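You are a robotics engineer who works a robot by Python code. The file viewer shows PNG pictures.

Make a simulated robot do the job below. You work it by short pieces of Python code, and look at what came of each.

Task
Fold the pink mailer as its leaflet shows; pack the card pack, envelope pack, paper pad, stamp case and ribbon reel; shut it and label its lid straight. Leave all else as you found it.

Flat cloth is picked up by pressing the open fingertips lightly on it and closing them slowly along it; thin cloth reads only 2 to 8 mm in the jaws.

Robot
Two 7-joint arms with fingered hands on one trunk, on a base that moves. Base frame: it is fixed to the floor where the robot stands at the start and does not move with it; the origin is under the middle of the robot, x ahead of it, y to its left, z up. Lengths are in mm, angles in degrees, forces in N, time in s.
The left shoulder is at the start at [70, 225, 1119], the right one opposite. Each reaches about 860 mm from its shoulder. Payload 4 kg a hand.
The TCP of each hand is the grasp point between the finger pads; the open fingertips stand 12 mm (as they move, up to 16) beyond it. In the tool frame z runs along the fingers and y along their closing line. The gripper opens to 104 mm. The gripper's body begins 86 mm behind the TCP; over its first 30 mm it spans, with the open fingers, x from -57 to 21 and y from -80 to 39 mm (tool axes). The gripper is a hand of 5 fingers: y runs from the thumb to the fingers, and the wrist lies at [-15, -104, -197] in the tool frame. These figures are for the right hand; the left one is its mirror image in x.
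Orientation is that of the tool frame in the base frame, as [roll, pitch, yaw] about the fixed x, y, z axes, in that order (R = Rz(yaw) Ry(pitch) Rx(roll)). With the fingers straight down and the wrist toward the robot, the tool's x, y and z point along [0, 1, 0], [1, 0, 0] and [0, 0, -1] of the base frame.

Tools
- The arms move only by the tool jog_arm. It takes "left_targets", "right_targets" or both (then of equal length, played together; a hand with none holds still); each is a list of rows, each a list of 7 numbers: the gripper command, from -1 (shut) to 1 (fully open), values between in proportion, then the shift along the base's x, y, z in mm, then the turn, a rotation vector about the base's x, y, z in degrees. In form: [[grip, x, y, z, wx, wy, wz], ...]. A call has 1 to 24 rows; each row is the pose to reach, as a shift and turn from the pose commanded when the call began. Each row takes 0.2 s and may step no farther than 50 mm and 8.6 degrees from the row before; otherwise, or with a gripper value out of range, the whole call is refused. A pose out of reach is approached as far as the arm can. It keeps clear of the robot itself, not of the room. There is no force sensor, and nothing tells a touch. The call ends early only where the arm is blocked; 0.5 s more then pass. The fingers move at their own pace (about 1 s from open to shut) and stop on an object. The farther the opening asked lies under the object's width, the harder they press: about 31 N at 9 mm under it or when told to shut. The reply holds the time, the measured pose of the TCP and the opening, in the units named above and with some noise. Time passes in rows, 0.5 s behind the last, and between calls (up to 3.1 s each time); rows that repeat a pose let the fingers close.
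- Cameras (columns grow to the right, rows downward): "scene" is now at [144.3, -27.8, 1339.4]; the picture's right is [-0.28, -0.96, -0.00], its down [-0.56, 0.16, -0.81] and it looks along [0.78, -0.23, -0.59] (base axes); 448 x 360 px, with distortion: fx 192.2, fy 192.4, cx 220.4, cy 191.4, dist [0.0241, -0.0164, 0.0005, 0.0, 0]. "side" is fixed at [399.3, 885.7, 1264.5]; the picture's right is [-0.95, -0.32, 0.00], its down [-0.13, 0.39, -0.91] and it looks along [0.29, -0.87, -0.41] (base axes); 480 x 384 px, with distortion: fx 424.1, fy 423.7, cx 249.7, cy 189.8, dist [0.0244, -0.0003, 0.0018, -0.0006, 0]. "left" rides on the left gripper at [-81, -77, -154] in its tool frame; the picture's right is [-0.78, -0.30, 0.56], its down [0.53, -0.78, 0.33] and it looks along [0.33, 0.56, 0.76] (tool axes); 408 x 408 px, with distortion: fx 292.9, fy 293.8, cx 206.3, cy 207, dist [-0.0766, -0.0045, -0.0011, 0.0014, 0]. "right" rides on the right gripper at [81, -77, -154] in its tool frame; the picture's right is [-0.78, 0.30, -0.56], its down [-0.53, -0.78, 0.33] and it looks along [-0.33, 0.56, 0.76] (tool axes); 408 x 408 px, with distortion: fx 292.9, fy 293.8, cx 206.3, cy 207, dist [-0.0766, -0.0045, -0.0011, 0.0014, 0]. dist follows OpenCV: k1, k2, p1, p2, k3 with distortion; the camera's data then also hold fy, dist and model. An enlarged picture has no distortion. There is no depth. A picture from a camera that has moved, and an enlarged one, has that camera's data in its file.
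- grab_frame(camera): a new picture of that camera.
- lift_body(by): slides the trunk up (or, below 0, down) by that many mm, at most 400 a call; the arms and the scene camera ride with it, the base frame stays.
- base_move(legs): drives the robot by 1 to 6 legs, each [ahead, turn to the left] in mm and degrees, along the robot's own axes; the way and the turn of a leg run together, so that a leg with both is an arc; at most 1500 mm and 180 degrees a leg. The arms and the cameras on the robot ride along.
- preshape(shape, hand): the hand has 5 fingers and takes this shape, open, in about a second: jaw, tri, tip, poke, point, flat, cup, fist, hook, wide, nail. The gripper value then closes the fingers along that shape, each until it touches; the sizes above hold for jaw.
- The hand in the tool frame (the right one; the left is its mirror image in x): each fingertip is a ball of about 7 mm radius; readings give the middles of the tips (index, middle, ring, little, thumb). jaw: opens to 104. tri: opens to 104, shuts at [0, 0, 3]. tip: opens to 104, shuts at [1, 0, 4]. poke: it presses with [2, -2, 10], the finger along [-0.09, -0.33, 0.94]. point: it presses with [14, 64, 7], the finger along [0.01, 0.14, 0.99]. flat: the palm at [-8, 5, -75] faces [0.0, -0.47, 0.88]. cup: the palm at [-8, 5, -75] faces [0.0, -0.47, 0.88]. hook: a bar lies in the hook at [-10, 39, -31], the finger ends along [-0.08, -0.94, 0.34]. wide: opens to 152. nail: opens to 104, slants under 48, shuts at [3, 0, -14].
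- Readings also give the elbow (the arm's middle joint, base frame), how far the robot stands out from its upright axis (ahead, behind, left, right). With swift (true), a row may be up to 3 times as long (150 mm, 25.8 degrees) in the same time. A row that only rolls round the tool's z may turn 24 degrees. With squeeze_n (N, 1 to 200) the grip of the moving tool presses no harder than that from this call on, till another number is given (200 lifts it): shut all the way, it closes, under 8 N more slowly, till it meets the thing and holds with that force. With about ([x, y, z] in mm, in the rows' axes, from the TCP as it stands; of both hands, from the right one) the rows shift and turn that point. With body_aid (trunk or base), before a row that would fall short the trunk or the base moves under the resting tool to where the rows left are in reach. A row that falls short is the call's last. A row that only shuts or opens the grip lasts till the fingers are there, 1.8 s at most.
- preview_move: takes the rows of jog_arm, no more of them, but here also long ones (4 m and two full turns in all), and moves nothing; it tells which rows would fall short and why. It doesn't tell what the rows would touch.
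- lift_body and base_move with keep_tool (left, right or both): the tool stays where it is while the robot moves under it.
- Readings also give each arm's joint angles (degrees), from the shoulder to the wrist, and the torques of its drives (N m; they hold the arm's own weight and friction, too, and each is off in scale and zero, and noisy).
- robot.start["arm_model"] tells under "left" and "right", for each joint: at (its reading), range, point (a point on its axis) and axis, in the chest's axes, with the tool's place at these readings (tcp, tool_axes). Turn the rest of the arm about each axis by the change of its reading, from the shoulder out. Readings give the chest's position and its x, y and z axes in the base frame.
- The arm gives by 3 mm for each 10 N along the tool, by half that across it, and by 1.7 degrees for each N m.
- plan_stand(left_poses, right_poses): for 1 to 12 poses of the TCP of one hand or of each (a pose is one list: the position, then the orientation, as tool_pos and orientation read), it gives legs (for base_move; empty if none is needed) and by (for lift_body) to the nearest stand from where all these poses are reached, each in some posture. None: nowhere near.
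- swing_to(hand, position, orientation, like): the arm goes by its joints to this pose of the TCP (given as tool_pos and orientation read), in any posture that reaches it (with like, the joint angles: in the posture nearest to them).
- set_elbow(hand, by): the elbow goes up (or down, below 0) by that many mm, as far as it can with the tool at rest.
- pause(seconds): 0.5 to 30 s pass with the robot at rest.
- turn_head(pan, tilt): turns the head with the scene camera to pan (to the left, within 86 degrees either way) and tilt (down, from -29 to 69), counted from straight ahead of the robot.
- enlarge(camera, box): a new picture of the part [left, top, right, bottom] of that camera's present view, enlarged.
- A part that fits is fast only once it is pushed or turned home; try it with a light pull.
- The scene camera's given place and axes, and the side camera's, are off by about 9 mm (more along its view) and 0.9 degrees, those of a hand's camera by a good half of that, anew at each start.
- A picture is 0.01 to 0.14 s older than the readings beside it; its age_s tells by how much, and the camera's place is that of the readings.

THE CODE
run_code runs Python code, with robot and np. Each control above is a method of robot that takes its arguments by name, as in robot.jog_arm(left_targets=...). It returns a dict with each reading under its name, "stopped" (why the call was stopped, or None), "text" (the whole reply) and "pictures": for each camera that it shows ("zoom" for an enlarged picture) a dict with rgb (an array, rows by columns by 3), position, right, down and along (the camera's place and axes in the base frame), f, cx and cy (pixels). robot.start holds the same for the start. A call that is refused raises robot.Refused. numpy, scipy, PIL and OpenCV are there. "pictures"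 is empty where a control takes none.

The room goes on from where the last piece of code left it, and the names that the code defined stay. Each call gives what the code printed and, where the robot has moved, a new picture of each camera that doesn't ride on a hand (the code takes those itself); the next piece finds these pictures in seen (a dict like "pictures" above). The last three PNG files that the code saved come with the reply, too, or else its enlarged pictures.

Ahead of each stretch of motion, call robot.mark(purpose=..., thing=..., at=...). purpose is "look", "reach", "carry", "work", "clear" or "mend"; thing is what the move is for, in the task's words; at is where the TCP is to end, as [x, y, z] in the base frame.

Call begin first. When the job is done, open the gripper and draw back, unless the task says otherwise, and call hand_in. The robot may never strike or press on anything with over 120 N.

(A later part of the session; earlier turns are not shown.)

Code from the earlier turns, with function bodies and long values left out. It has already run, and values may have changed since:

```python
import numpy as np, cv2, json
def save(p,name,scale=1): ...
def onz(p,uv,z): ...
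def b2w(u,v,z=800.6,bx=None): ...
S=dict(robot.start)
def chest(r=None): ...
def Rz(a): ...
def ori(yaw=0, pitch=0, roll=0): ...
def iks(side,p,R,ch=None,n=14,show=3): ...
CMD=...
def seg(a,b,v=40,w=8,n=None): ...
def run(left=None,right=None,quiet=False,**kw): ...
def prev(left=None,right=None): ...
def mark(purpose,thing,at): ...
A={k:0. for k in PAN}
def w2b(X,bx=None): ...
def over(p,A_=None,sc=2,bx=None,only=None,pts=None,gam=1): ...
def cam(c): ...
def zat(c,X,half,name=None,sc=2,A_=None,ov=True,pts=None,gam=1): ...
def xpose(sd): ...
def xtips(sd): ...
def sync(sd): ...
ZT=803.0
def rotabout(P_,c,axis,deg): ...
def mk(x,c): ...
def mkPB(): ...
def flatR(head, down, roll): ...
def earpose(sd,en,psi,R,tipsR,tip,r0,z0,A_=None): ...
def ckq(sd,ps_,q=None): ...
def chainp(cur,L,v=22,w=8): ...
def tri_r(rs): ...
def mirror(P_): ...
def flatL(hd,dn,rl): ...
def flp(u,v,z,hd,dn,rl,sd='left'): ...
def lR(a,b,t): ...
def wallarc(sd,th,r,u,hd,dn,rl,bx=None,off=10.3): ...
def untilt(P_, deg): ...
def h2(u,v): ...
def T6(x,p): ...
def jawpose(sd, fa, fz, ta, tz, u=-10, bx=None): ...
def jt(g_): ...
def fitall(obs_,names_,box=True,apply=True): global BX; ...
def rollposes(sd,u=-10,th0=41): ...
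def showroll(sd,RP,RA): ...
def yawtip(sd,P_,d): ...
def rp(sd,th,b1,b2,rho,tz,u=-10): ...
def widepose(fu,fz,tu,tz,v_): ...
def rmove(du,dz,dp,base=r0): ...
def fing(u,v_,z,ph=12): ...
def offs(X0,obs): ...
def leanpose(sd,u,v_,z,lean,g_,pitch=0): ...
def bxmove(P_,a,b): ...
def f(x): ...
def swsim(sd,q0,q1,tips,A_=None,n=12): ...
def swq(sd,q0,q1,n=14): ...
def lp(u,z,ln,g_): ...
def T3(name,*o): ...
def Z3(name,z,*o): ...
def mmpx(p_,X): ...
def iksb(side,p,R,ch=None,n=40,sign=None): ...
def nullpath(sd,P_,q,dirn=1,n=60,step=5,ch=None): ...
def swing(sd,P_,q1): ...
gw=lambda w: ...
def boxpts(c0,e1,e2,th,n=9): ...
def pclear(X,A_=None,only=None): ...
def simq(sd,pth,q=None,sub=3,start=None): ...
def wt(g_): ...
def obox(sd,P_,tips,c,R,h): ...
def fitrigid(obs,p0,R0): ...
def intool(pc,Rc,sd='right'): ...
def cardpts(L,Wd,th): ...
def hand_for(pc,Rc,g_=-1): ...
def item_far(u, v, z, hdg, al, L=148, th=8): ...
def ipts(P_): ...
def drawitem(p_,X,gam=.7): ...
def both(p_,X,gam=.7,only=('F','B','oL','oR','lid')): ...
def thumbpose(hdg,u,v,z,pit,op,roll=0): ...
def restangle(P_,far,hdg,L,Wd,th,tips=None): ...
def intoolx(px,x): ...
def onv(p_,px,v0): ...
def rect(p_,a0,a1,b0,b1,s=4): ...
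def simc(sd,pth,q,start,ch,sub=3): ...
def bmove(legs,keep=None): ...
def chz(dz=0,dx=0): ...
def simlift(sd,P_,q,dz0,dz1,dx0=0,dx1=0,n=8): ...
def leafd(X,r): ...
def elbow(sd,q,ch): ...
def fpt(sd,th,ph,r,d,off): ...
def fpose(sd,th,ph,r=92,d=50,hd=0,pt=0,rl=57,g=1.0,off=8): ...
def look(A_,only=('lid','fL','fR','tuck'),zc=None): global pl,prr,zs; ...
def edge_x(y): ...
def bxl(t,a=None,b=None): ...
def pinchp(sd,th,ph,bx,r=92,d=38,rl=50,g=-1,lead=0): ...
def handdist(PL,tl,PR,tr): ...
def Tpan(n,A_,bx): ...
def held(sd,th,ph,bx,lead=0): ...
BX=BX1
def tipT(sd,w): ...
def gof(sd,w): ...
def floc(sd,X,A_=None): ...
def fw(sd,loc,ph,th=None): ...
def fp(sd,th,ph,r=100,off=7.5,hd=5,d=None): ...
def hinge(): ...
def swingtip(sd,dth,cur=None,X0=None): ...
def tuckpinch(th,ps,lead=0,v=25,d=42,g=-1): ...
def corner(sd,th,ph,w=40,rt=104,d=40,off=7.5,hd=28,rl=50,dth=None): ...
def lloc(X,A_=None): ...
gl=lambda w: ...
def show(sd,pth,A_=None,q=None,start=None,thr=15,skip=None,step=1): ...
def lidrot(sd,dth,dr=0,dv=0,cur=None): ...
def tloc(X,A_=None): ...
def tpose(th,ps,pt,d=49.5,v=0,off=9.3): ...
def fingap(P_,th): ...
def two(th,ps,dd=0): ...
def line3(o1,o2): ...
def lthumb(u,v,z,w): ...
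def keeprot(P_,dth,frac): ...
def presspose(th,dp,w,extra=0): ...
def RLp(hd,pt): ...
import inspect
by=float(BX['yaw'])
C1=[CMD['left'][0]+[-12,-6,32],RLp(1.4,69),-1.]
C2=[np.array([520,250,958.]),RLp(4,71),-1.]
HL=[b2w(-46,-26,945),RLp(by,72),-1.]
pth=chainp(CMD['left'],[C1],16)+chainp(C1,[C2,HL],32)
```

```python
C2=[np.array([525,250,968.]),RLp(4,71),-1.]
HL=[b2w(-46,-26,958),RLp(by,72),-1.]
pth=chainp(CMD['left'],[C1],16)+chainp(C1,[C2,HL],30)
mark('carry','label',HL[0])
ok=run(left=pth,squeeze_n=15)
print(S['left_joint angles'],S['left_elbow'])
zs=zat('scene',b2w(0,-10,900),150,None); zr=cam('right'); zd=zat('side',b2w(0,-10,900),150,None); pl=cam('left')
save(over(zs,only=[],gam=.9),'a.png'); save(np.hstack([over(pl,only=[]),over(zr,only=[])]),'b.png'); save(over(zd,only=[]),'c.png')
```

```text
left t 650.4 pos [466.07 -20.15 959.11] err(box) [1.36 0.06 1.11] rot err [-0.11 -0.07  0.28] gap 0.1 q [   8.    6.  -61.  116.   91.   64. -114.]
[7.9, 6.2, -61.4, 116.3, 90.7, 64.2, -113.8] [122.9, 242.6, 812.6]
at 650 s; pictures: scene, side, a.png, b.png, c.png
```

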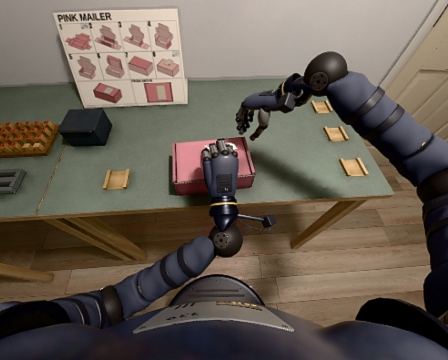

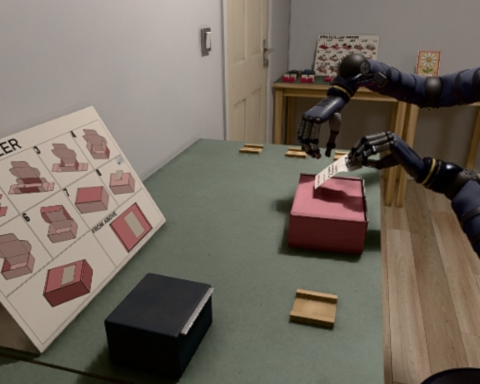

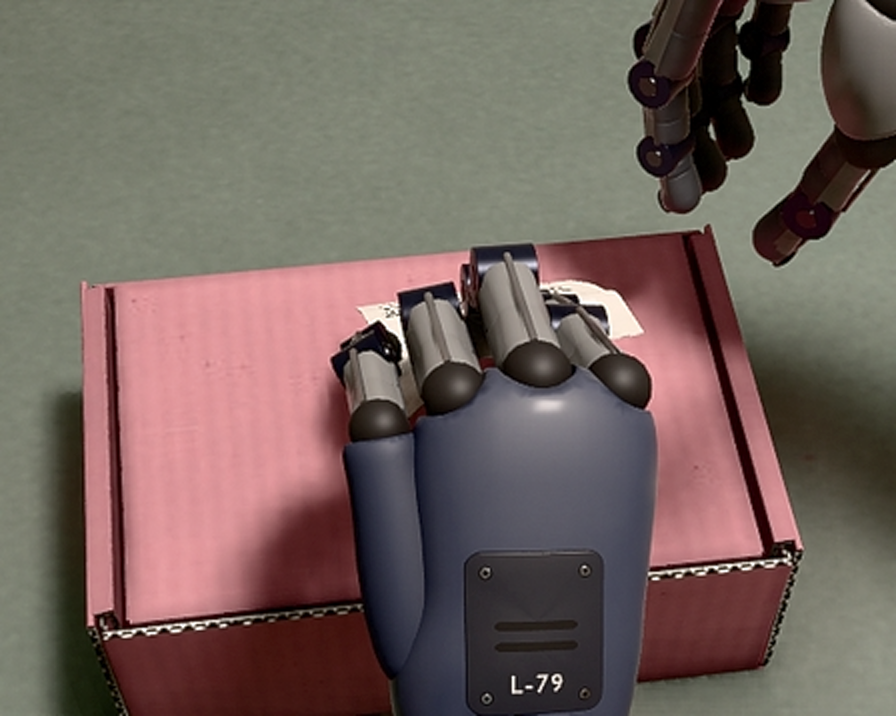

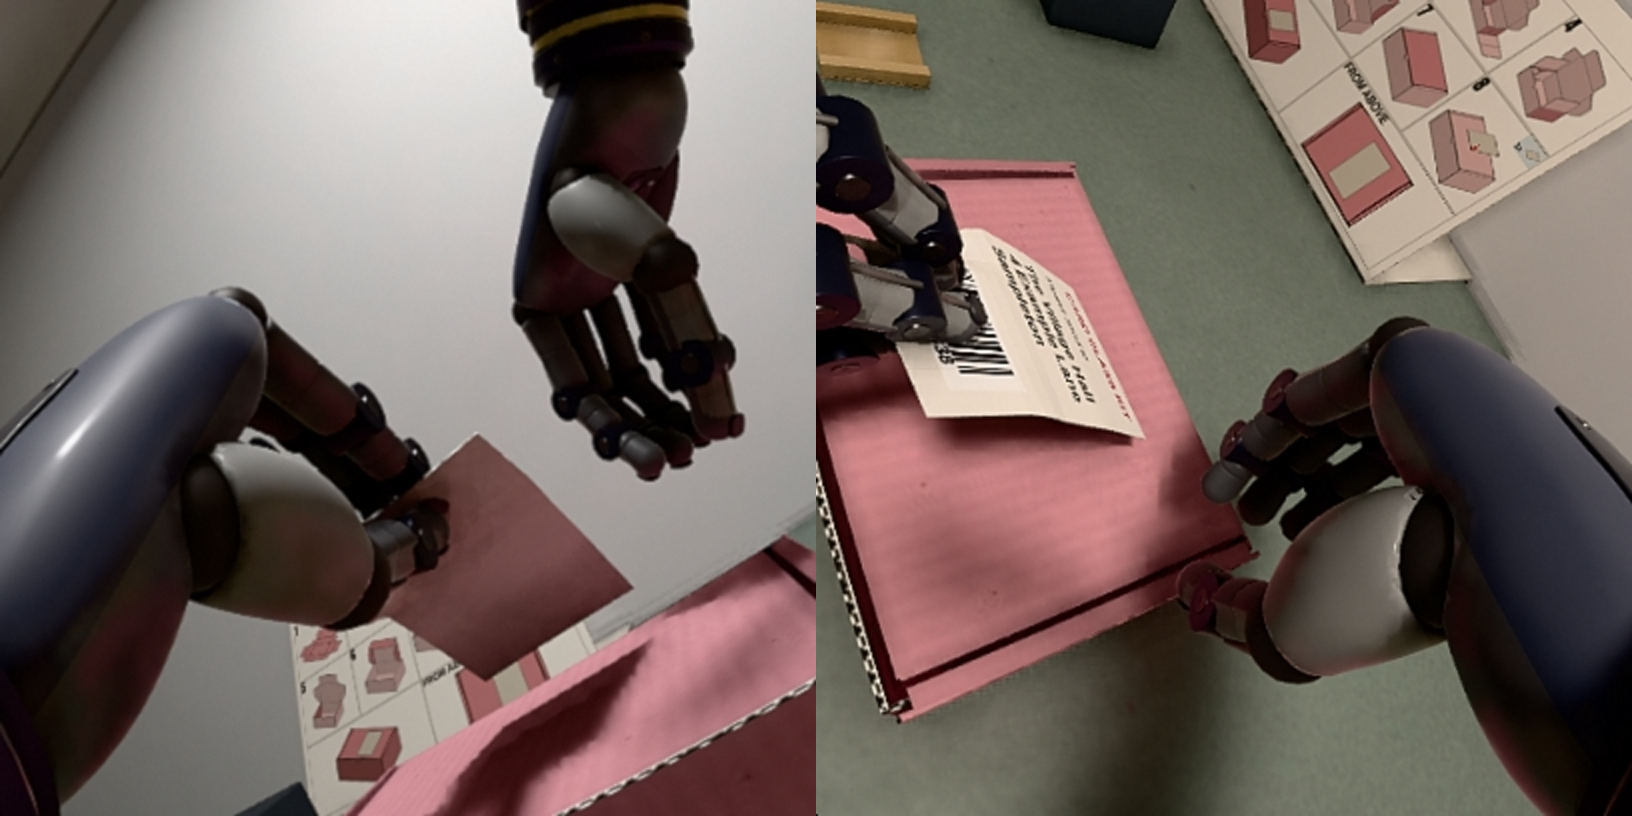

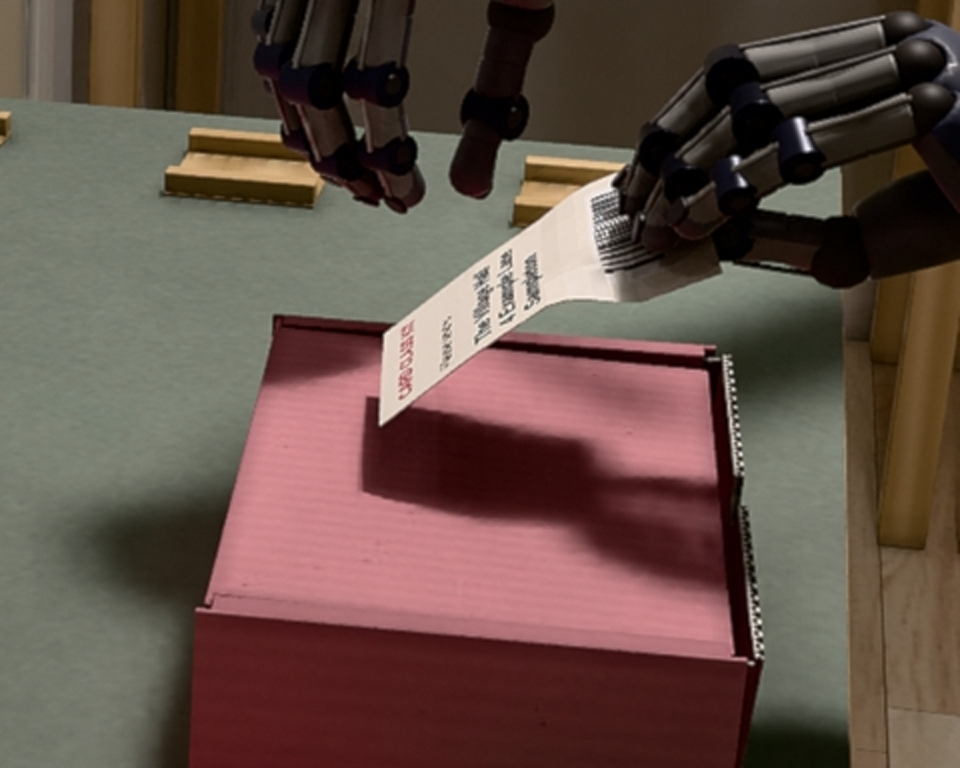

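```python
Xc=b2w(5,-20,925)
zl=zat('left',Xc,75,None); zr=zat('right',Xc,70,None); zd=zat('side',Xc,85,None)
save(over(zl,only=[],gam=.7),'a.png'); save(over(zr,only=[]),'b.png'); save(over(zd,only=[]),'c.png')
```

```text
at 650 s; pictures: a.png, b.png, c.png
```

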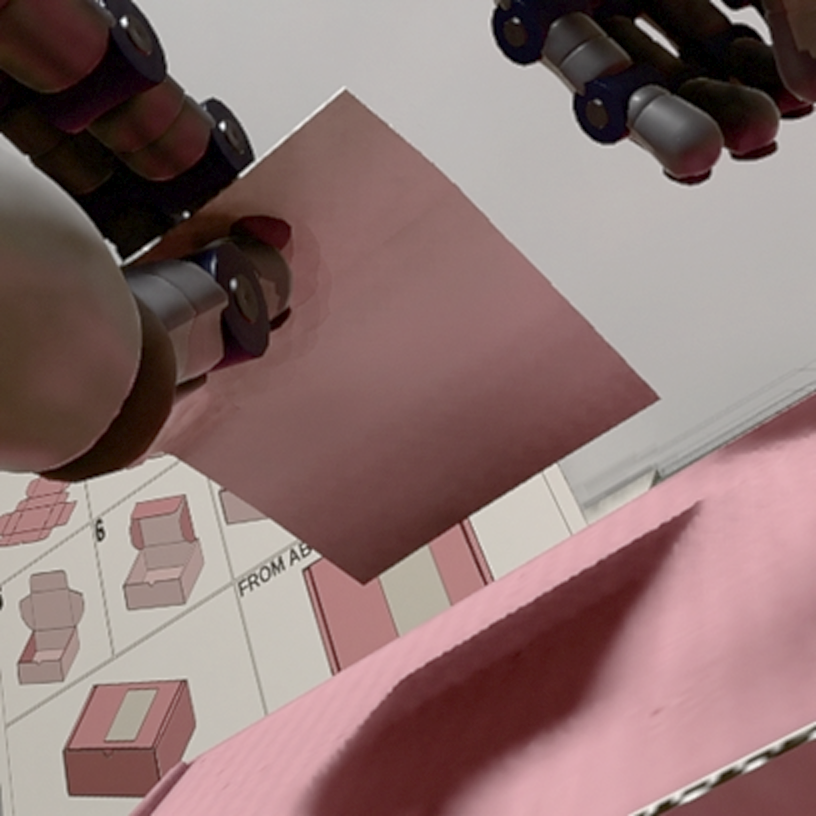

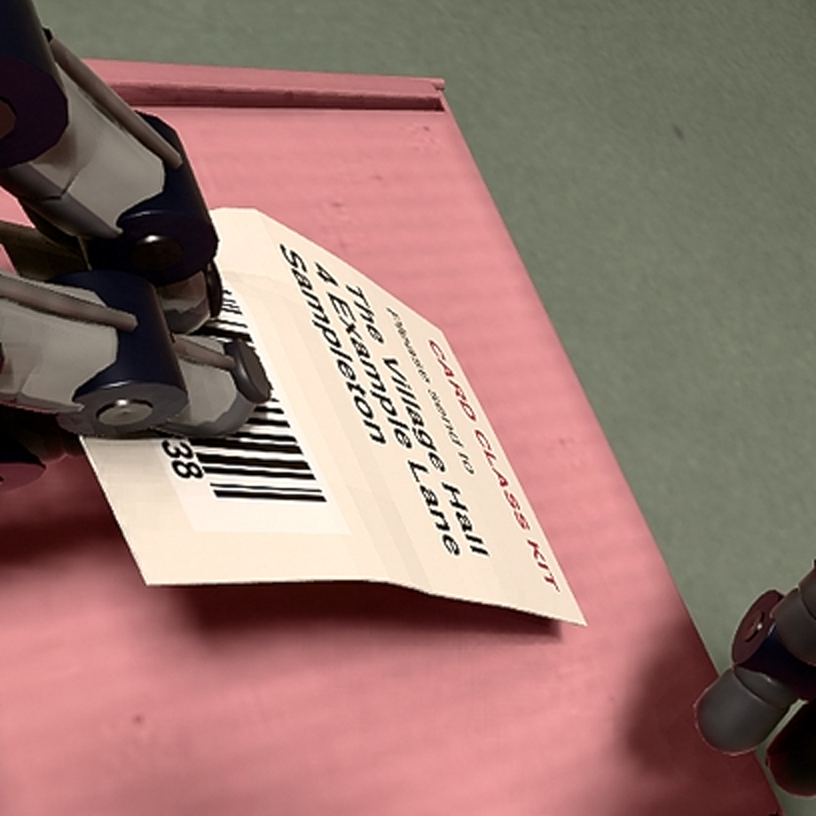

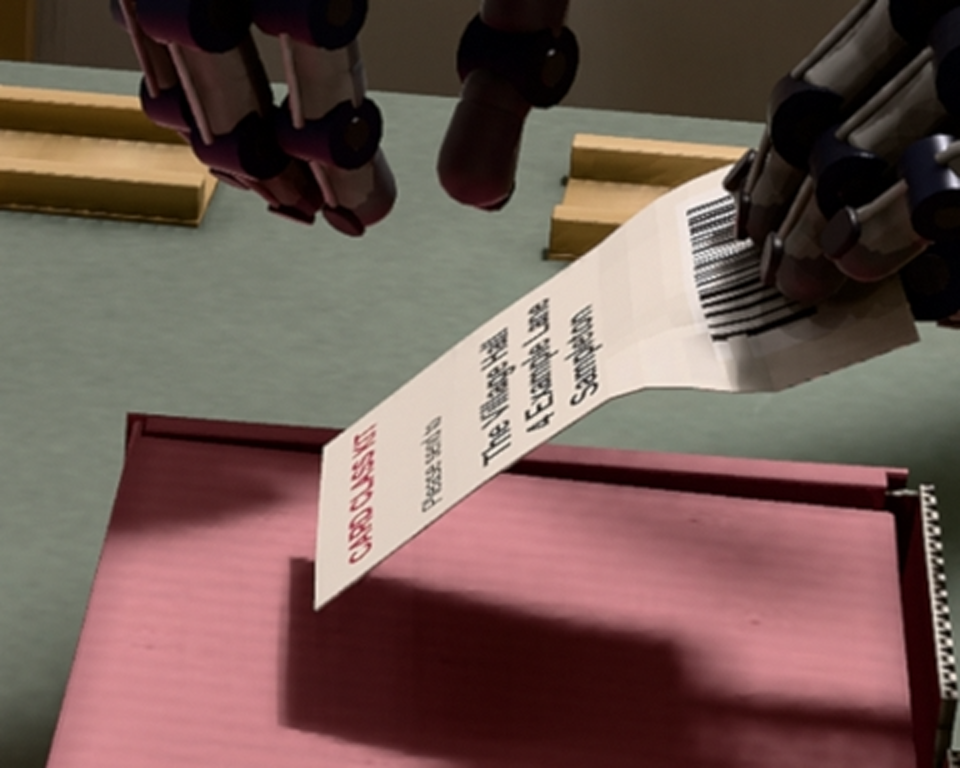

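```python
FRc=T3('FR',(zl,(660,398)),(zr,(586,626)),(zd,(323,447)))
FLc=T3('FL',(zl,(364,584)),(zr,(441,331)),(zd,(315,610)))
NRc=T3('NR',(zl,(345,88)),(zr,(147,585)))
for n,X in (('FR',FRc),('FL',FLc),('NR',NRc)): print(n,w2b(X).round(1))
for prs in ([(zl,(660,398)),(zr,(586,626))],[(zl,(364,584)),(zr,(441,331))],[(zr,(586,626)),(zd,(323,447))],[(zr,(441,331)),(zd,(315,610))]):
    print(w2b(T3('x',*prs)).round(1))
print(np.linalg.norm(FRc-FLc),np.linalg.norm(FRc-NRc))
print('TCP',w2b(xpose('left')[0]).round(1),w2b(xtips('left')).round(1))
print('box corner RL',w2b(onz(zr,h2(443,80),878.5)).round(1), w2b(onz(zd,h2(128,413),878.5)).round(1))
```

```text
FR [547.9 -40.9 896.8] [0.6, 0.4, 0.6]
FL [535.7  33.5 896.3] [0.4, 0.3, 0.3]
NR [459.4 -55.1 964.2] [0.8, 0.8]
FR [ 34.3 -55.9  93.8]
FL [30.7 19.4 93.3]
NR [-55.3 -59.8 161.2]
x [547.7 -40.8 896.5] [0.4, 0.4]
[ 34.1 -55.8  93.5]
x [536.2  33.9 895.9] [0.1, 0.1]
[31.2 19.8 92.9]
x [547.9 -41.4 897. ] [0.4, 0.4]
[ 34.3 -56.4  94. ]
x [535.7  33.4 896.6] [0.1, 0.1]
[30.7 19.3 93.6]
75.40584443486334 112.19137745013643
TCP [-44.6 -25.9 156.1] [[-40.3 -31.7 158.8]
 [-40.6 -15.8 159.5]
 [-45.8   0.8 156. ]
 [-54.   15.7 165.7]
 [-45.  -25.3 149.9]]
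box corner RL [ 73.3 115.6  75.5] [  76.2 -113.8   75.5]
at 650 s; pictures: none, as the robot has not moved
```

```python
p0,R0_=xpose('left')
mid=(FRc+FLc)/2; e=FLc-FRc; dy=np.degrees(np.arctan2(e[1],e[0]))-90-by; print(dy)
Rr=Rz(-2.6); tgt=b2w(57,-20,877+5)
p1=tgt-Rr@(mid-p0); 
P1=[CMD['left'][0]+(p1-p0),Rr@CMD['left'][1],-1.]
print(w2b(P1[0]))
pth=seg(CMD['left'],P1,10)
show('left',pth,step=2); print(handdist(P1,tipT('left',3),CMD['right'],jt(24/52-1)))
mark('carry','label',P1[0]); run(left=pth)
Xc=b2w(30,-20,900)
zl=zat('left',Xc,85,None); zr=zat('right',Xc,80,None); zd=zat('side',Xc,85,None)
save(over(zl,only=[],gam=.7),'a.png'); save(over(zr,only=[]),'b.png'); save(over(zd,only=[]),'c.png')
```

```text
2.734421336141671
[-21.75 -24.21 140.46]
l True [   9    7  -61  115   92   63 -112] [-38 -25 150] [127 250 815] {}
l True [  10    9  -59  114   93   61 -109] [-22 -24 140] [135 260 817] {}
(51, 'ringtip', 'indextip')
left t 651.5 pos [487.39 -16.56 944.97] err(box) [-1.3  -0.6   1.51] rot err [-0.1  -0.11  0.17] gap 0.1 q [  10.    9.  -60.  114.   94.   62. -109.]
at 652 s; pictures: scene, side, a.png, b.png, c.png
```

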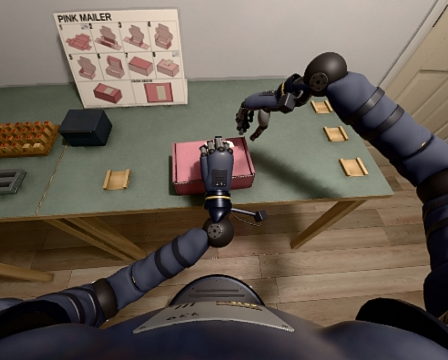

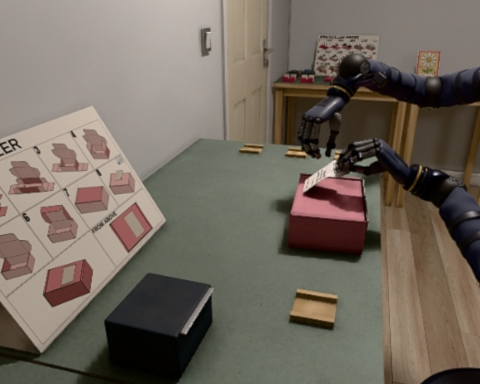

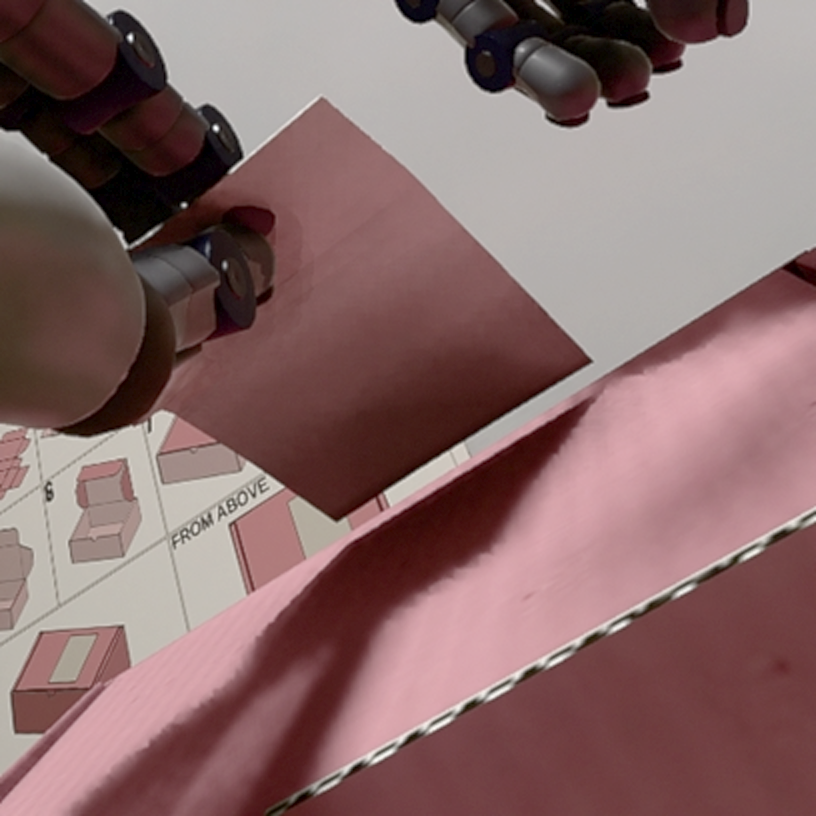

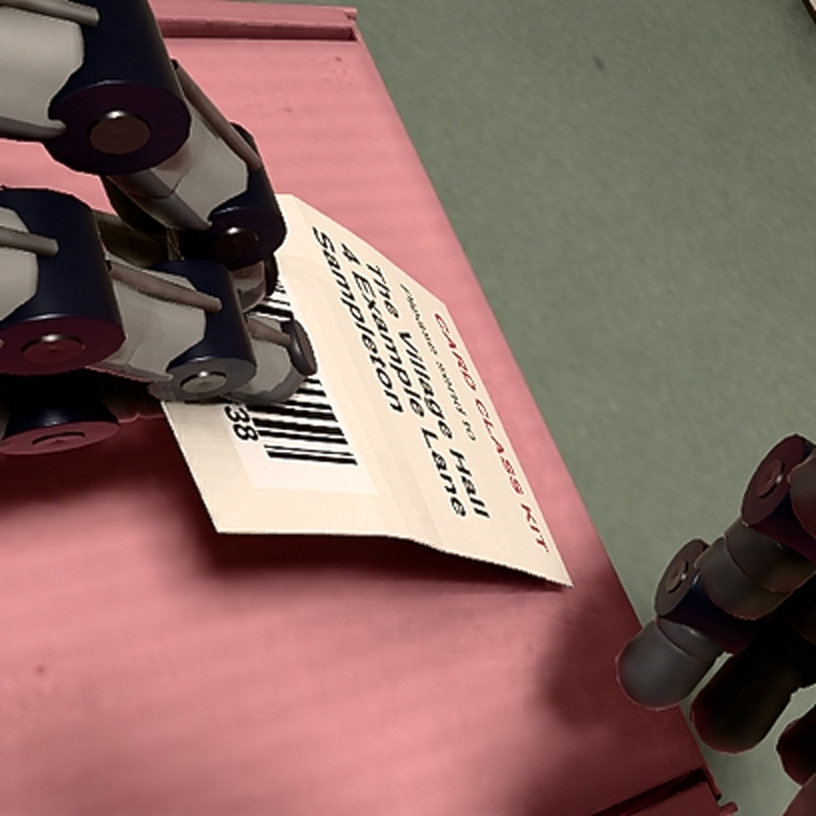

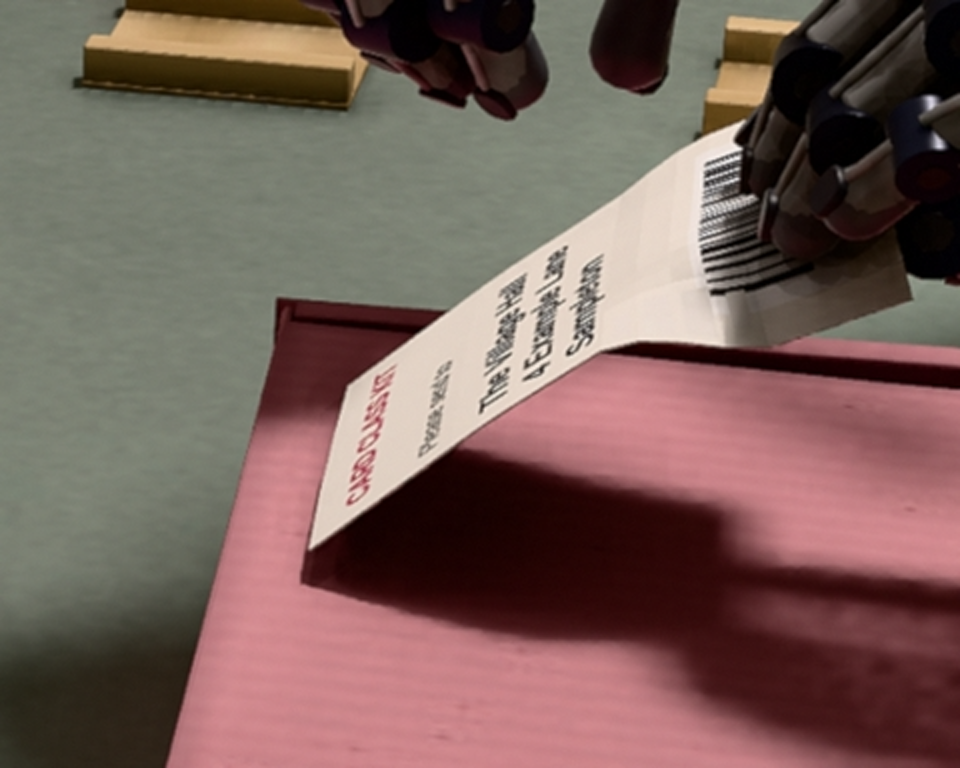

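```python
FRc=T3('FR',(zl,(592,361)),(zr,(572,586)),(zd,(348,386)))
FLc=T3('FL',(zl,(338,521)),(zr,(443,304)),(zd,(309,549)))
NRc=T3('NR',(zl,(323,97)),(zr,(219,532)))
for n,X in (('FR',FRc),('FL',FLc),('NR',NRc)): print(n,w2b(X).round(1))
# lid rear edge in right and side cams
for p_,pts_ in ((zr,[(357,38),(445,220),(560,460),(704,767)]),(zd,[(276,345),(222,545),(168,765)])):
    print([w2b(onz(p_,h2(*u),876.5)).round(1)[:2] for u in pts_])
print(w2b(xpose('left')[0]).round(1))
```

```text
FR [570.6 -40.5 883.2] [0.6, 0.8, 0.8]
FL [562.   34.4 882.8] [0.4, 0.3, 0.6]
NR [480.7 -50.7 950.1] [0.9, 0.9]
FR [ 56.9 -58.1  80.2]
FL [56.9 17.3 79.8]
NR [-33.6 -58.  147.1]
[array([ 71.1, 107.1]), array([71.7, 46.3]), array([ 72.2, -25.4]), array([  72. , -105.2])]
[array([ 74.3, -94.1]), array([73.7,  3.4]), array([72.3, 93.3])]
[-23.  -24.8 142. ]
at 652 s; pictures: none, as the robot has not moved
```

```python
p0,R0_=xpose('left'); mid=(FRc+FLc)/2
Rr=Rz(0.3); Rl=Rr@CMD['left'][1]
d0=w2b(p0)-w2b(mid); print(d0)
edge=np.array([56.3,-20.1,73.6])
L_=[]
a0=np.arctan2(d0[2],-d0[0]); r0=np.hypot(d0[0],d0[2]); a1=np.arctan2(27.5,95.5); r1=np.hypot(27.5,95.5)
off=np.array([0.3,0.3,-1.2])
def tcpL(a,r): 
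    x=edge+np.array([-r*np.cos(a),d0[1]-0.4,r*np.sin(a)])+off; return b2w(x[0],x[1],x[2]+ZT)
L_.append([tcpL(a0,r0)+[0,0,3],Rl,-1.]); L_.append([tcpL(a0,r0),Rl,-1.])
for s in np.linspace(0,1,7)[1:]:
    L_.append([tcpL(a0+(a1-a0)*s,r0+(r1-r0)*s),Rl,-1.])
show('left',L_)
mark('carry','label',L_[-1][0]); run(left=L_)
Xc=b2w(10,-20,885)
zl=zat('left',Xc,85,None); zr=zat('right',Xc,90,None); zd=zat('side',Xc,95,None)
save(over(zl,only=[],gam=.7),'a.png'); save(over(zr,only=[]),'b.png'); save(over(zd,only=[]),'c.png')
```

```text
[-79.91  -4.41  61.99]
l True [  10    9  -60  113   93   62 -108] [-23 -25 137] [136 261 819] {}
l True [  10   10  -60  113   93   62 -107] [-23 -25 134] [136 262 819] {}
l True [  10   10  -61  112   92   62 -106] [-27 -25 129] [133 263 818] {}
l True [   9   10  -61  112   91   63 -105] [-30 -25 124] [130 264 818] {}
l True [   9   10  -62  111   90   63 -104] [-33 -25 118] [128 266 817] {}
l True [   9   11  -62  111   89   63 -103] [-35 -25 112] [126 267 817] {}
l True [   8   11  -63  110   88   64 -102] [-37 -25 106] [124 268 817] {'F': (12, 'thumb'), 'lid': (14, 'thumb')}
l True [   8   11  -63  109   88   64 -101] [-39 -25 100] [122 269 817] {'F': (6, 'thumb'), 'lid': (8, 'thumb'), 'tuck': (11, 'thumb')}
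left t 653.4 pos [469.94 -17.84 903.7 ] err(box) [-1.63  0.53  0.8 ] rot err [-0.18  0.04  0.03] gap 0.1 q [   8.   11.  -63.  110.   87.   64. -101.]
at 653 s; pictures: scene, side, a.png, b.png, c.png
```

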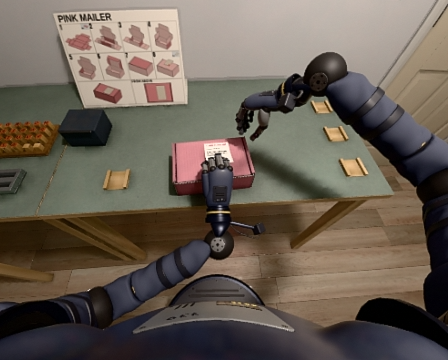

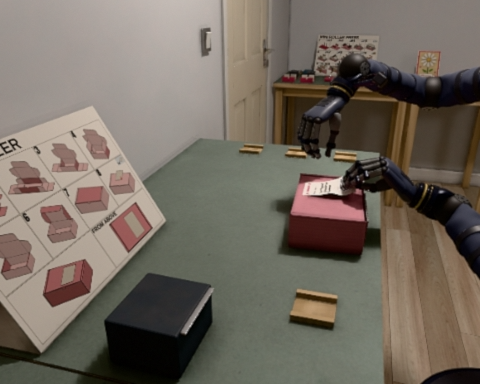

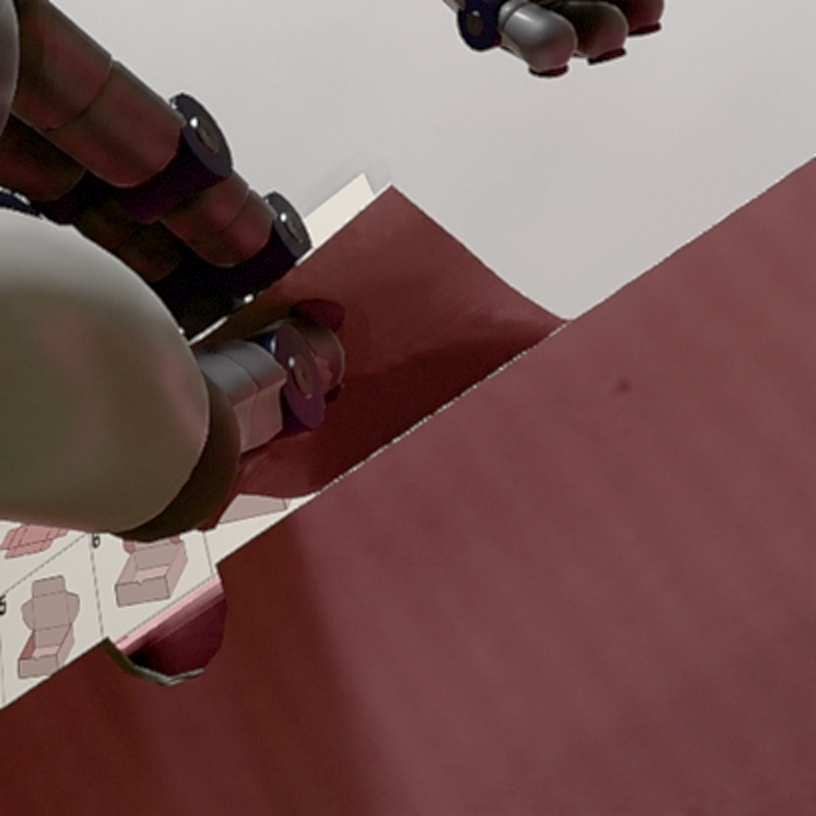

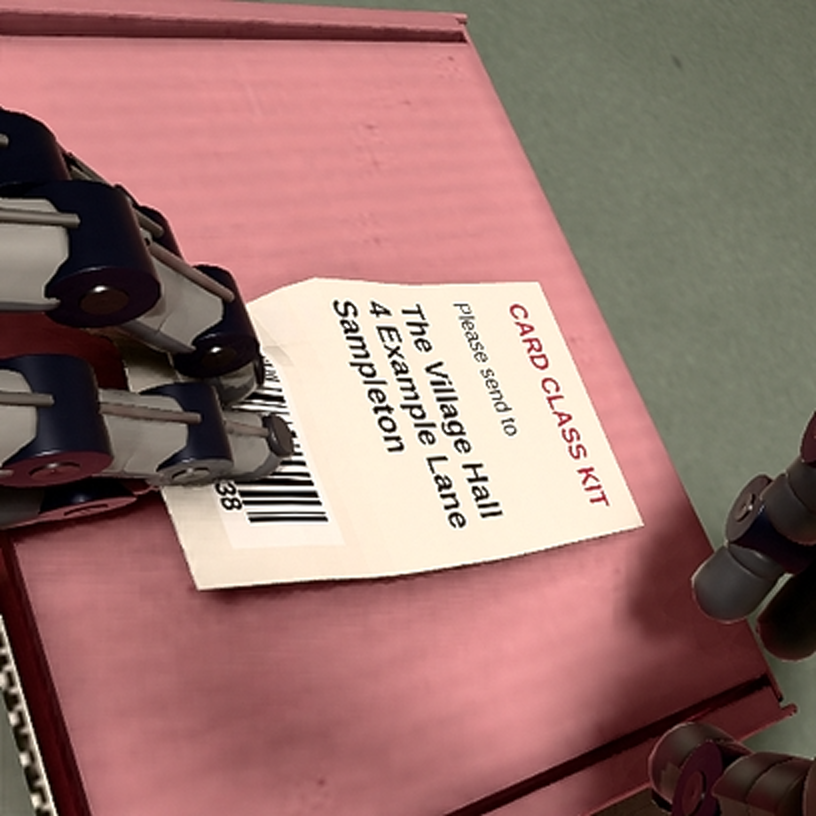

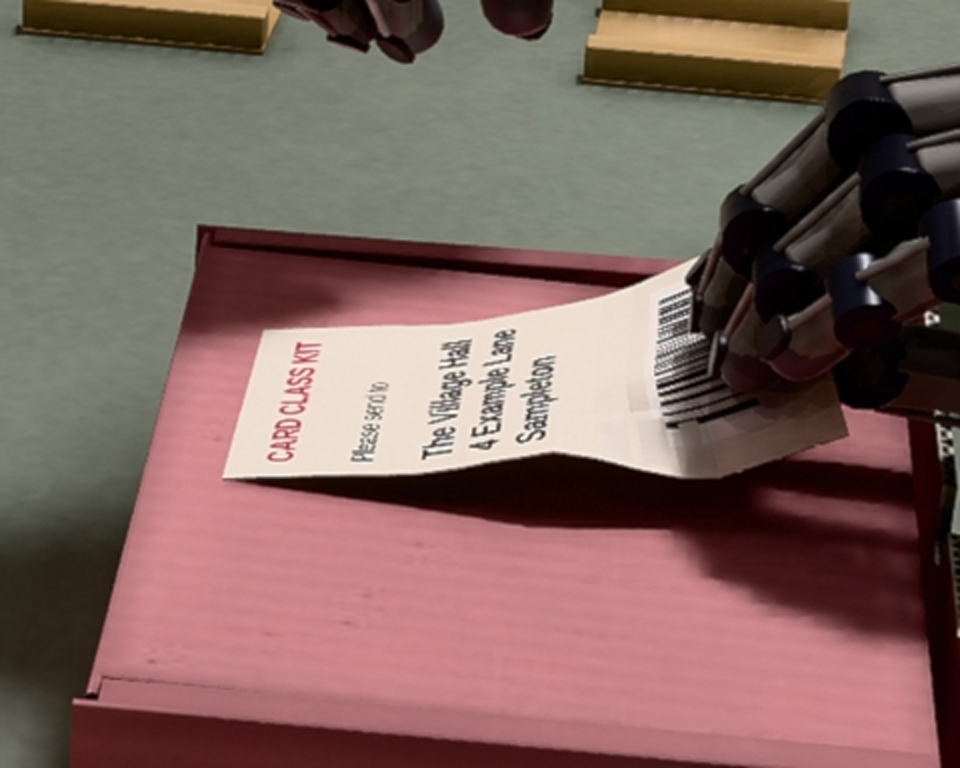

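```python
FRc=T3('FR',(zr,(644,526)),(zd,(264,330)))
FLc=T3('FL',(zr,(540,282)),(zd,(223,478)))
for n,X in (('FR',FRc),('FL',FLc)): print(n,w2b(X).round(1))
print([w2b(onz(zr,h2(*u),877)).round(1)[:2] for u in [(644,526),(540,282),(467,42),(600,320),(770,678)]])
sync('right')
print(S['right_fingertips'],S['right_opening'] if 'right_opening' in S else None)
print(w2b(xtips('right')).round(1))
tR=np.array(S['right_fingertips'],float)
for hd in (0,15,30):
  for pt in (0,-8):
    R_=ori(by+hd,pt,7); tips=tR@R_.T; mid3=tips[:3].mean(0)
    P_=[b2w(48,-8,877+8)-mid3,R_,CMD['right'][2]]
    pth=chainp(CMD['right'],[[P_[0]+[0,0,25],R_,P_[2]],P_],25)
    o=simq('right',pth)
    print(hd,pt,o[-1][0],o[-1][1].round(),elbow('right',o[-1][1],chest()).round(),handdist(xpose('left'),tipT('left',3)*[-1,1,1],P_,tR),(w2b(tips+P_[0])).round().tolist())
```

```text
FR [570.2 -41.2 877.6] [0.5, 0.5]
FL [562.9  34.3 877.8] [0.0, 0.0]
FR [ 56.4 -58.7  74.6]
FL [57.8 17.1 74.8]
[array([ 56.1, -58.6]), array([58.3, 17.6]), array([ 70.5, 105.8]), array([71.1,  3.1]), array([  71.5, -106.5])]
[[6.0, 16.9, 3.1], [-11.1, 17.9, 3.3], [-27.8, 17.7, -0.4], [-41.7, 20.1, -12.1], [-0.1, -18.4, 2.6]] None
[[  33.1  -90.7  133.3]
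 [  45.8 -102.   131.1]
 [  57.5 -114.4  132.6]
 [  69.3 -124.1  142.7]
 [  12.2 -119.6  130.5]]
0 0 True [ 63.  20. -69. 104.  35. -86.  68.] [ 349. -321. 1002.] (23, 'ringtip', 'thumb') [[47.0, 9.0, 83.0], [48.0, -8.0, 81.0], [48.0, -25.0, 82.0], [51.0, -40.0, 92.0], [12.0, 3.0, 83.0]]
0 -8 True [ 67.  18. -69.  98.  46. -87.  65.] [ 360. -314. 1021.] (28, 'middletip', 'thumb') [[47.0, 9.0, 83.0], [48.0, -8.0, 81.0], [49.0, -25.0, 82.0], [53.0, -40.0, 92.0], [12.0, 2.0, 88.0]]
15 0 True [ 63.  24. -67. 104.  44. -77.  52.] [ 343. -343. 1006.] (21, 'middletip', 'thumb') [[43.0, 8.0, 83.0], [48.0, -8.0, 81.0], [53.0, -24.0, 82.0], [59.0, -38.0, 92.0], [11.0, -7.0, 83.0]]
15 -8 True [ 67.  21. -68.  97.  53. -80.  49.] [ 356. -329. 1025.] (25, 'middletip', 'thumb') [[43.0, 8.0, 83.0], [48.0, -8.0, 81.0], [53.0, -24.0, 82.0], [61.0, -38.0, 92.0], [11.0, -7.0, 88.0]]
30 0 True [ 63.  26. -66. 101.  55. -70.  33.] [ 339. -357. 1011.] (25, 'middletip', 'thumb') [[39.0, 6.0, 83.0], [48.0, -8.0, 81.0], [57.0, -23.0, 82.0], [66.0, -35.0, 92.0], [11.0, -17.0, 83.0]]
30 -8 True [ 68.  23. -68.  95.  62. -75.  30.] [ 355. -338. 1029.] (28, 'middletip', 'thumb') [[39.0, 6.0, 83.0], [48.0, -8.0, 81.0], [57.0, -22.0, 82.0], [68.0, -34.0, 92.0], [12.0, -17.0, 88.0]]
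at 653 s; pictures: none, as the robot has not moved
```

```python
print('NR',w2b(T3('NR',(zl,(392,186)),(zr,(198,589)))).round(1))
P_=rotabout(CMD['left'],b2w(25,-20,877),[0,0,1],1.6)
mark('carry','label',P_[0]); run(left=seg(CMD['left'],P_,n=2))
zl=zat('left',Xc,85,None); zr=zat('right',Xc,90,None); zd=zat('side',Xc,95,None)
save(over(zl,only=[],gam=.7),'a.png'); save(over(zr,only=[]),'b.png'); save(over(zd,only=[]),'c.png')
```

```text
NR [463.3 -51.1 909.2] [0.7, 0.7]
NR [-50.9 -56.4 106.2]
left t 654.1 pos [472.01 -19.48 903.76] err(box) [0.08 0.44 0.86] rot err [-0.16 -0.08  0.21] gap 0.1 q [   7.    9.  -62.  108.   86.   65. -102.]
at 654 s; pictures: scene, side, a.png, b.png, c.png
```

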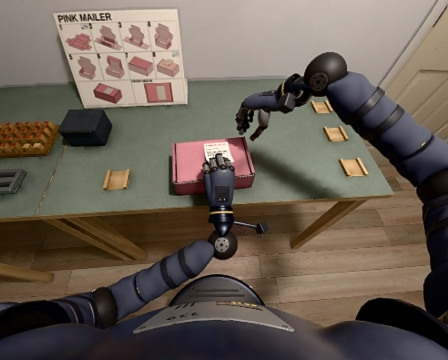

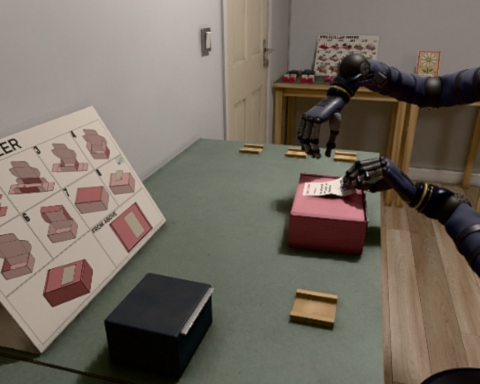

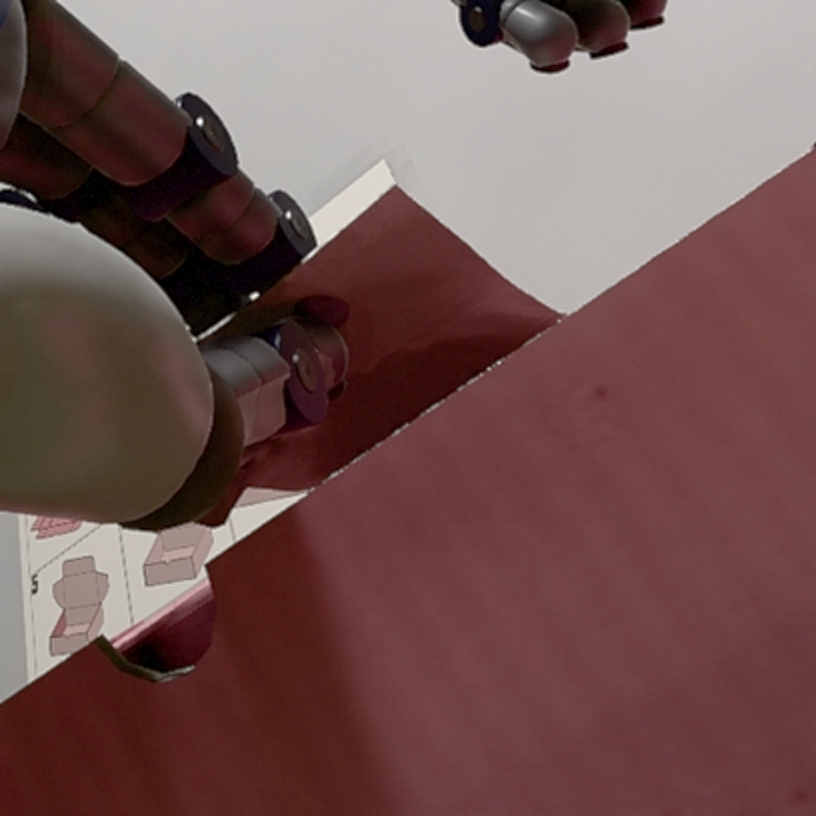

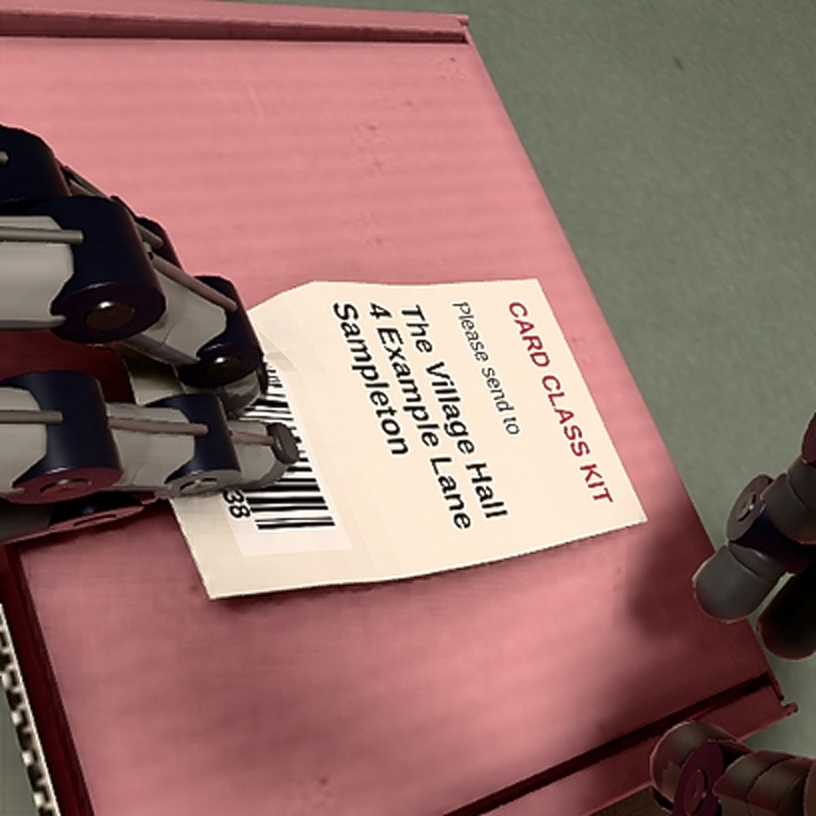

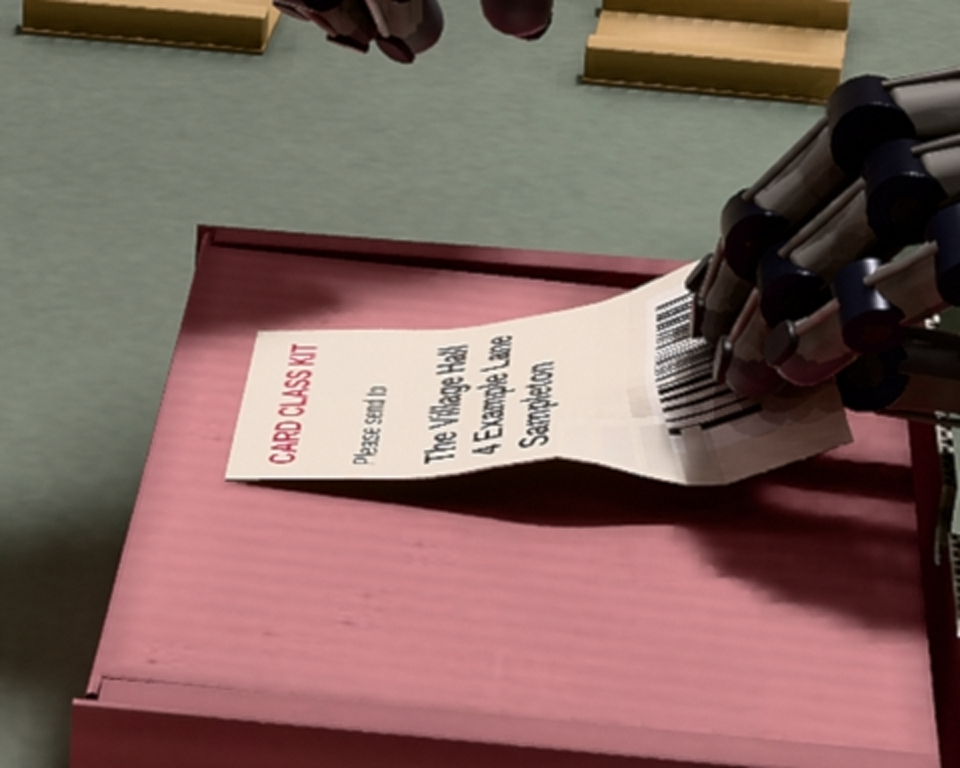

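```python
FRc=T3('FR',(zr,(648,521)),(zd,(259,332)))
FLc=T3('FL',(zr,(537,279)),(zd,(226,480)))
for n,X in (('FR',FRc),('FL',FLc)): print(n,w2b(X).round(1))
print([w2b(onz(zr,h2(*u),877.3)).round(1)[:2] for u in [(648,521),(537,279),(467,42),(770,678)]])
print('NR',w2b(T3('NR',(zl,(397,184)),(zr,(211,598)))).round(1))
gR=CMD['right'][2]
def RP(u,v,dz,hd=0,pt=-8,rl=6):
    R_=ori(by+hd,pt,rl); tips=tR@R_.T; m=tips[:3].mean(0); m[2]=tips[:3,2].min()
    zl_=877+(u-57)*3.5/128
    return [b2w(u,v,zl_+8+dz)-m,R_,gR]
Ph=RP(47,-20,22); Pt=RP(47,-20,2); Pp=RP(47,-20,-3)
pth=chainp(CMD['right'],[Ph],22)+seg(Ph,Pt,n=2)+[Pp,Pp]
show('right',pth)
PLn=xpose('left'); tl=np.array(S['left_fingertips'])*[-1,1,1]
print([handdist(PLn,tl,P_,tR) for P_ in pth]); prev(right=pth)
```

```text
FR [571.2 -40.  877.6] [0.3, 0.3]
FL [562.   35.4 877.9] [0.1, 0.1]
FR [ 57.5 -57.7  74.6]
FL [57.  18.3 74.9]
[array([ 57.3, -57.6]), array([57.2, 18.7]), array([ 69.8, 106. ]), array([  71. , -106.6])]
NR [464.8 -53.3 908.9] [0.4, 0.4]
NR [-49.7 -58.8 105.9]
r True [ 65  38 -59 103  71 -68  15] [ 26 -91 130] [ 310 -420 1034] {}
r True [ 66  36 -61 104  65 -71  27] [ 27 -75 126] [ 321 -405 1034] {}
r True [ 67  32 -63 104  59 -75  38] [ 28 -58 123] [ 332 -388 1033] {}
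r True [ 67  28 -65 104  54 -80  47] [ 28 -42 119] [ 343 -367 1033] {}
r True [ 68  24 -66 102  51 -85  56] [ 29 -26 115] [ 353 -344 1033] {}
r True [ 69  19 -67 100  48 -90  64] [ 30 -10 111] [ 362 -320 1033] {}
r True [ 68  19 -68  99  47 -89  64] [ 30 -10 101] [ 360 -320 1028] {'lid': (9, 'middletip')}
r True [ 67  20 -69  99  46 -88  64] [ 30 -10  91] [ 358 -321 1023] {'lid': (-1, 'middletip')}
r True [ 67  20 -69  99  46 -87  64] [ 30 -10  86] [ 357 -321 1021] {'B': (13, 'ring'), 'lid': (-6, 'middletip')}
r True [ 67  20 -69  99  46 -87  64] [ 30 -10  86] [ 357 -321 1021] {'B': (13, 'ring'), 'lid': (-6, 'middletip')}
[(72, 'indextip', 'indextip'), (57, 'indextip', 'thumbtip'), (44, 'indextip', 'thumbtip'), (35, 'indextip', 'thumbtip'), (32, 'indextip', 'thumbtip'), (31, 'middletip', 'thumbtip'), (29, 'middletip', 'thumbtip'), (27, 'middletip', 'thumb'), (26, 'middletip', 'thumb'), (26, 'middletip', 'thumb')]
every row is in reach
at 654 s; pictures: scene, side
```

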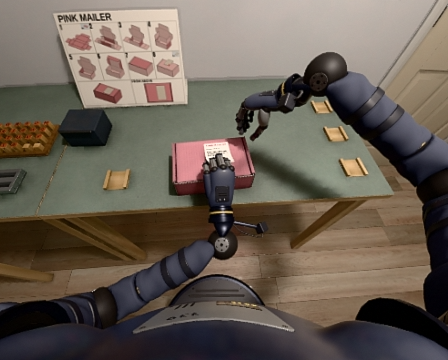

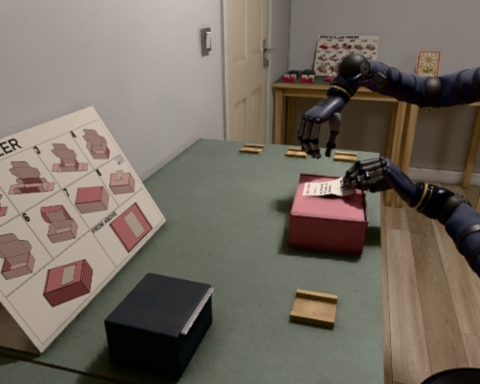

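```python
def RP(u,v,dz,hd=0,pt=-14,rl=6):
    R_=ori(by+hd,pt,rl); tips=tR@R_.T; m=tips[:3].mean(0); m[2]=tips[:3,2].min()
    zl_=877.3+(u-57)*3.5/128
    return [b2w(u,v,zl_+8+dz)-m,R_,gR]
Ph=RP(48,-20,20); Pt=RP(48,-20,2); Pp=RP(48,-20,-3)
pth=chainp(CMD['right'],[Ph],22)+seg(Ph,Pt,n=2)
print(w2b(tR@Pp[1].T+Pp[0]).round(1)); print(simq('right',pth)[-1], min(handdist(PLn,tl,P_,tR) for P_ in pth))
mark('work','label',Pp[0]); run(right=pth+[Pp,Pp])
print(w2b(xtips('right')).round(1))
zr=cam('right'); zd=zat('side',Xc,105,None); zs=zat('scene',b2w(0,0,877),140,None)
save(over(zs,only=[]),'a.png'); save(over(zr,only=[]),'b.png'); save(over(zd,only=[]),'c.png')
```

```text
[[ 47.2  -3.   81.3]
 [ 48.1 -20.   79.1]
 [ 48.8 -37.   80.9]
 [ 53.9 -51.9  90.2]
 [ 13.  -10.   89.6]]
(True, array([ 69.59,  18.12, -68.71,  93.71,  53.39, -88.92,  61.44])) (31, 'middletip', 'thumb')
right t 656.5 pos [540.02   4.72 892.49] err(box) [0.16 0.05 1.78] rot err [-0.08 -0.56  0.14] gap 19.9 q [ 70.  18. -69.  94.  53. -88.  62.]
[[ 47.2  -2.9  82.7]
 [ 47.1 -20.6  81.5]
 [ 49.1 -36.9  82.9]
 [ 54.2 -51.8  92.3]
 [ 13.2 -10.   91.2]]
at 656 s; pictures: scene, side, a.png, b.png, c.png
```

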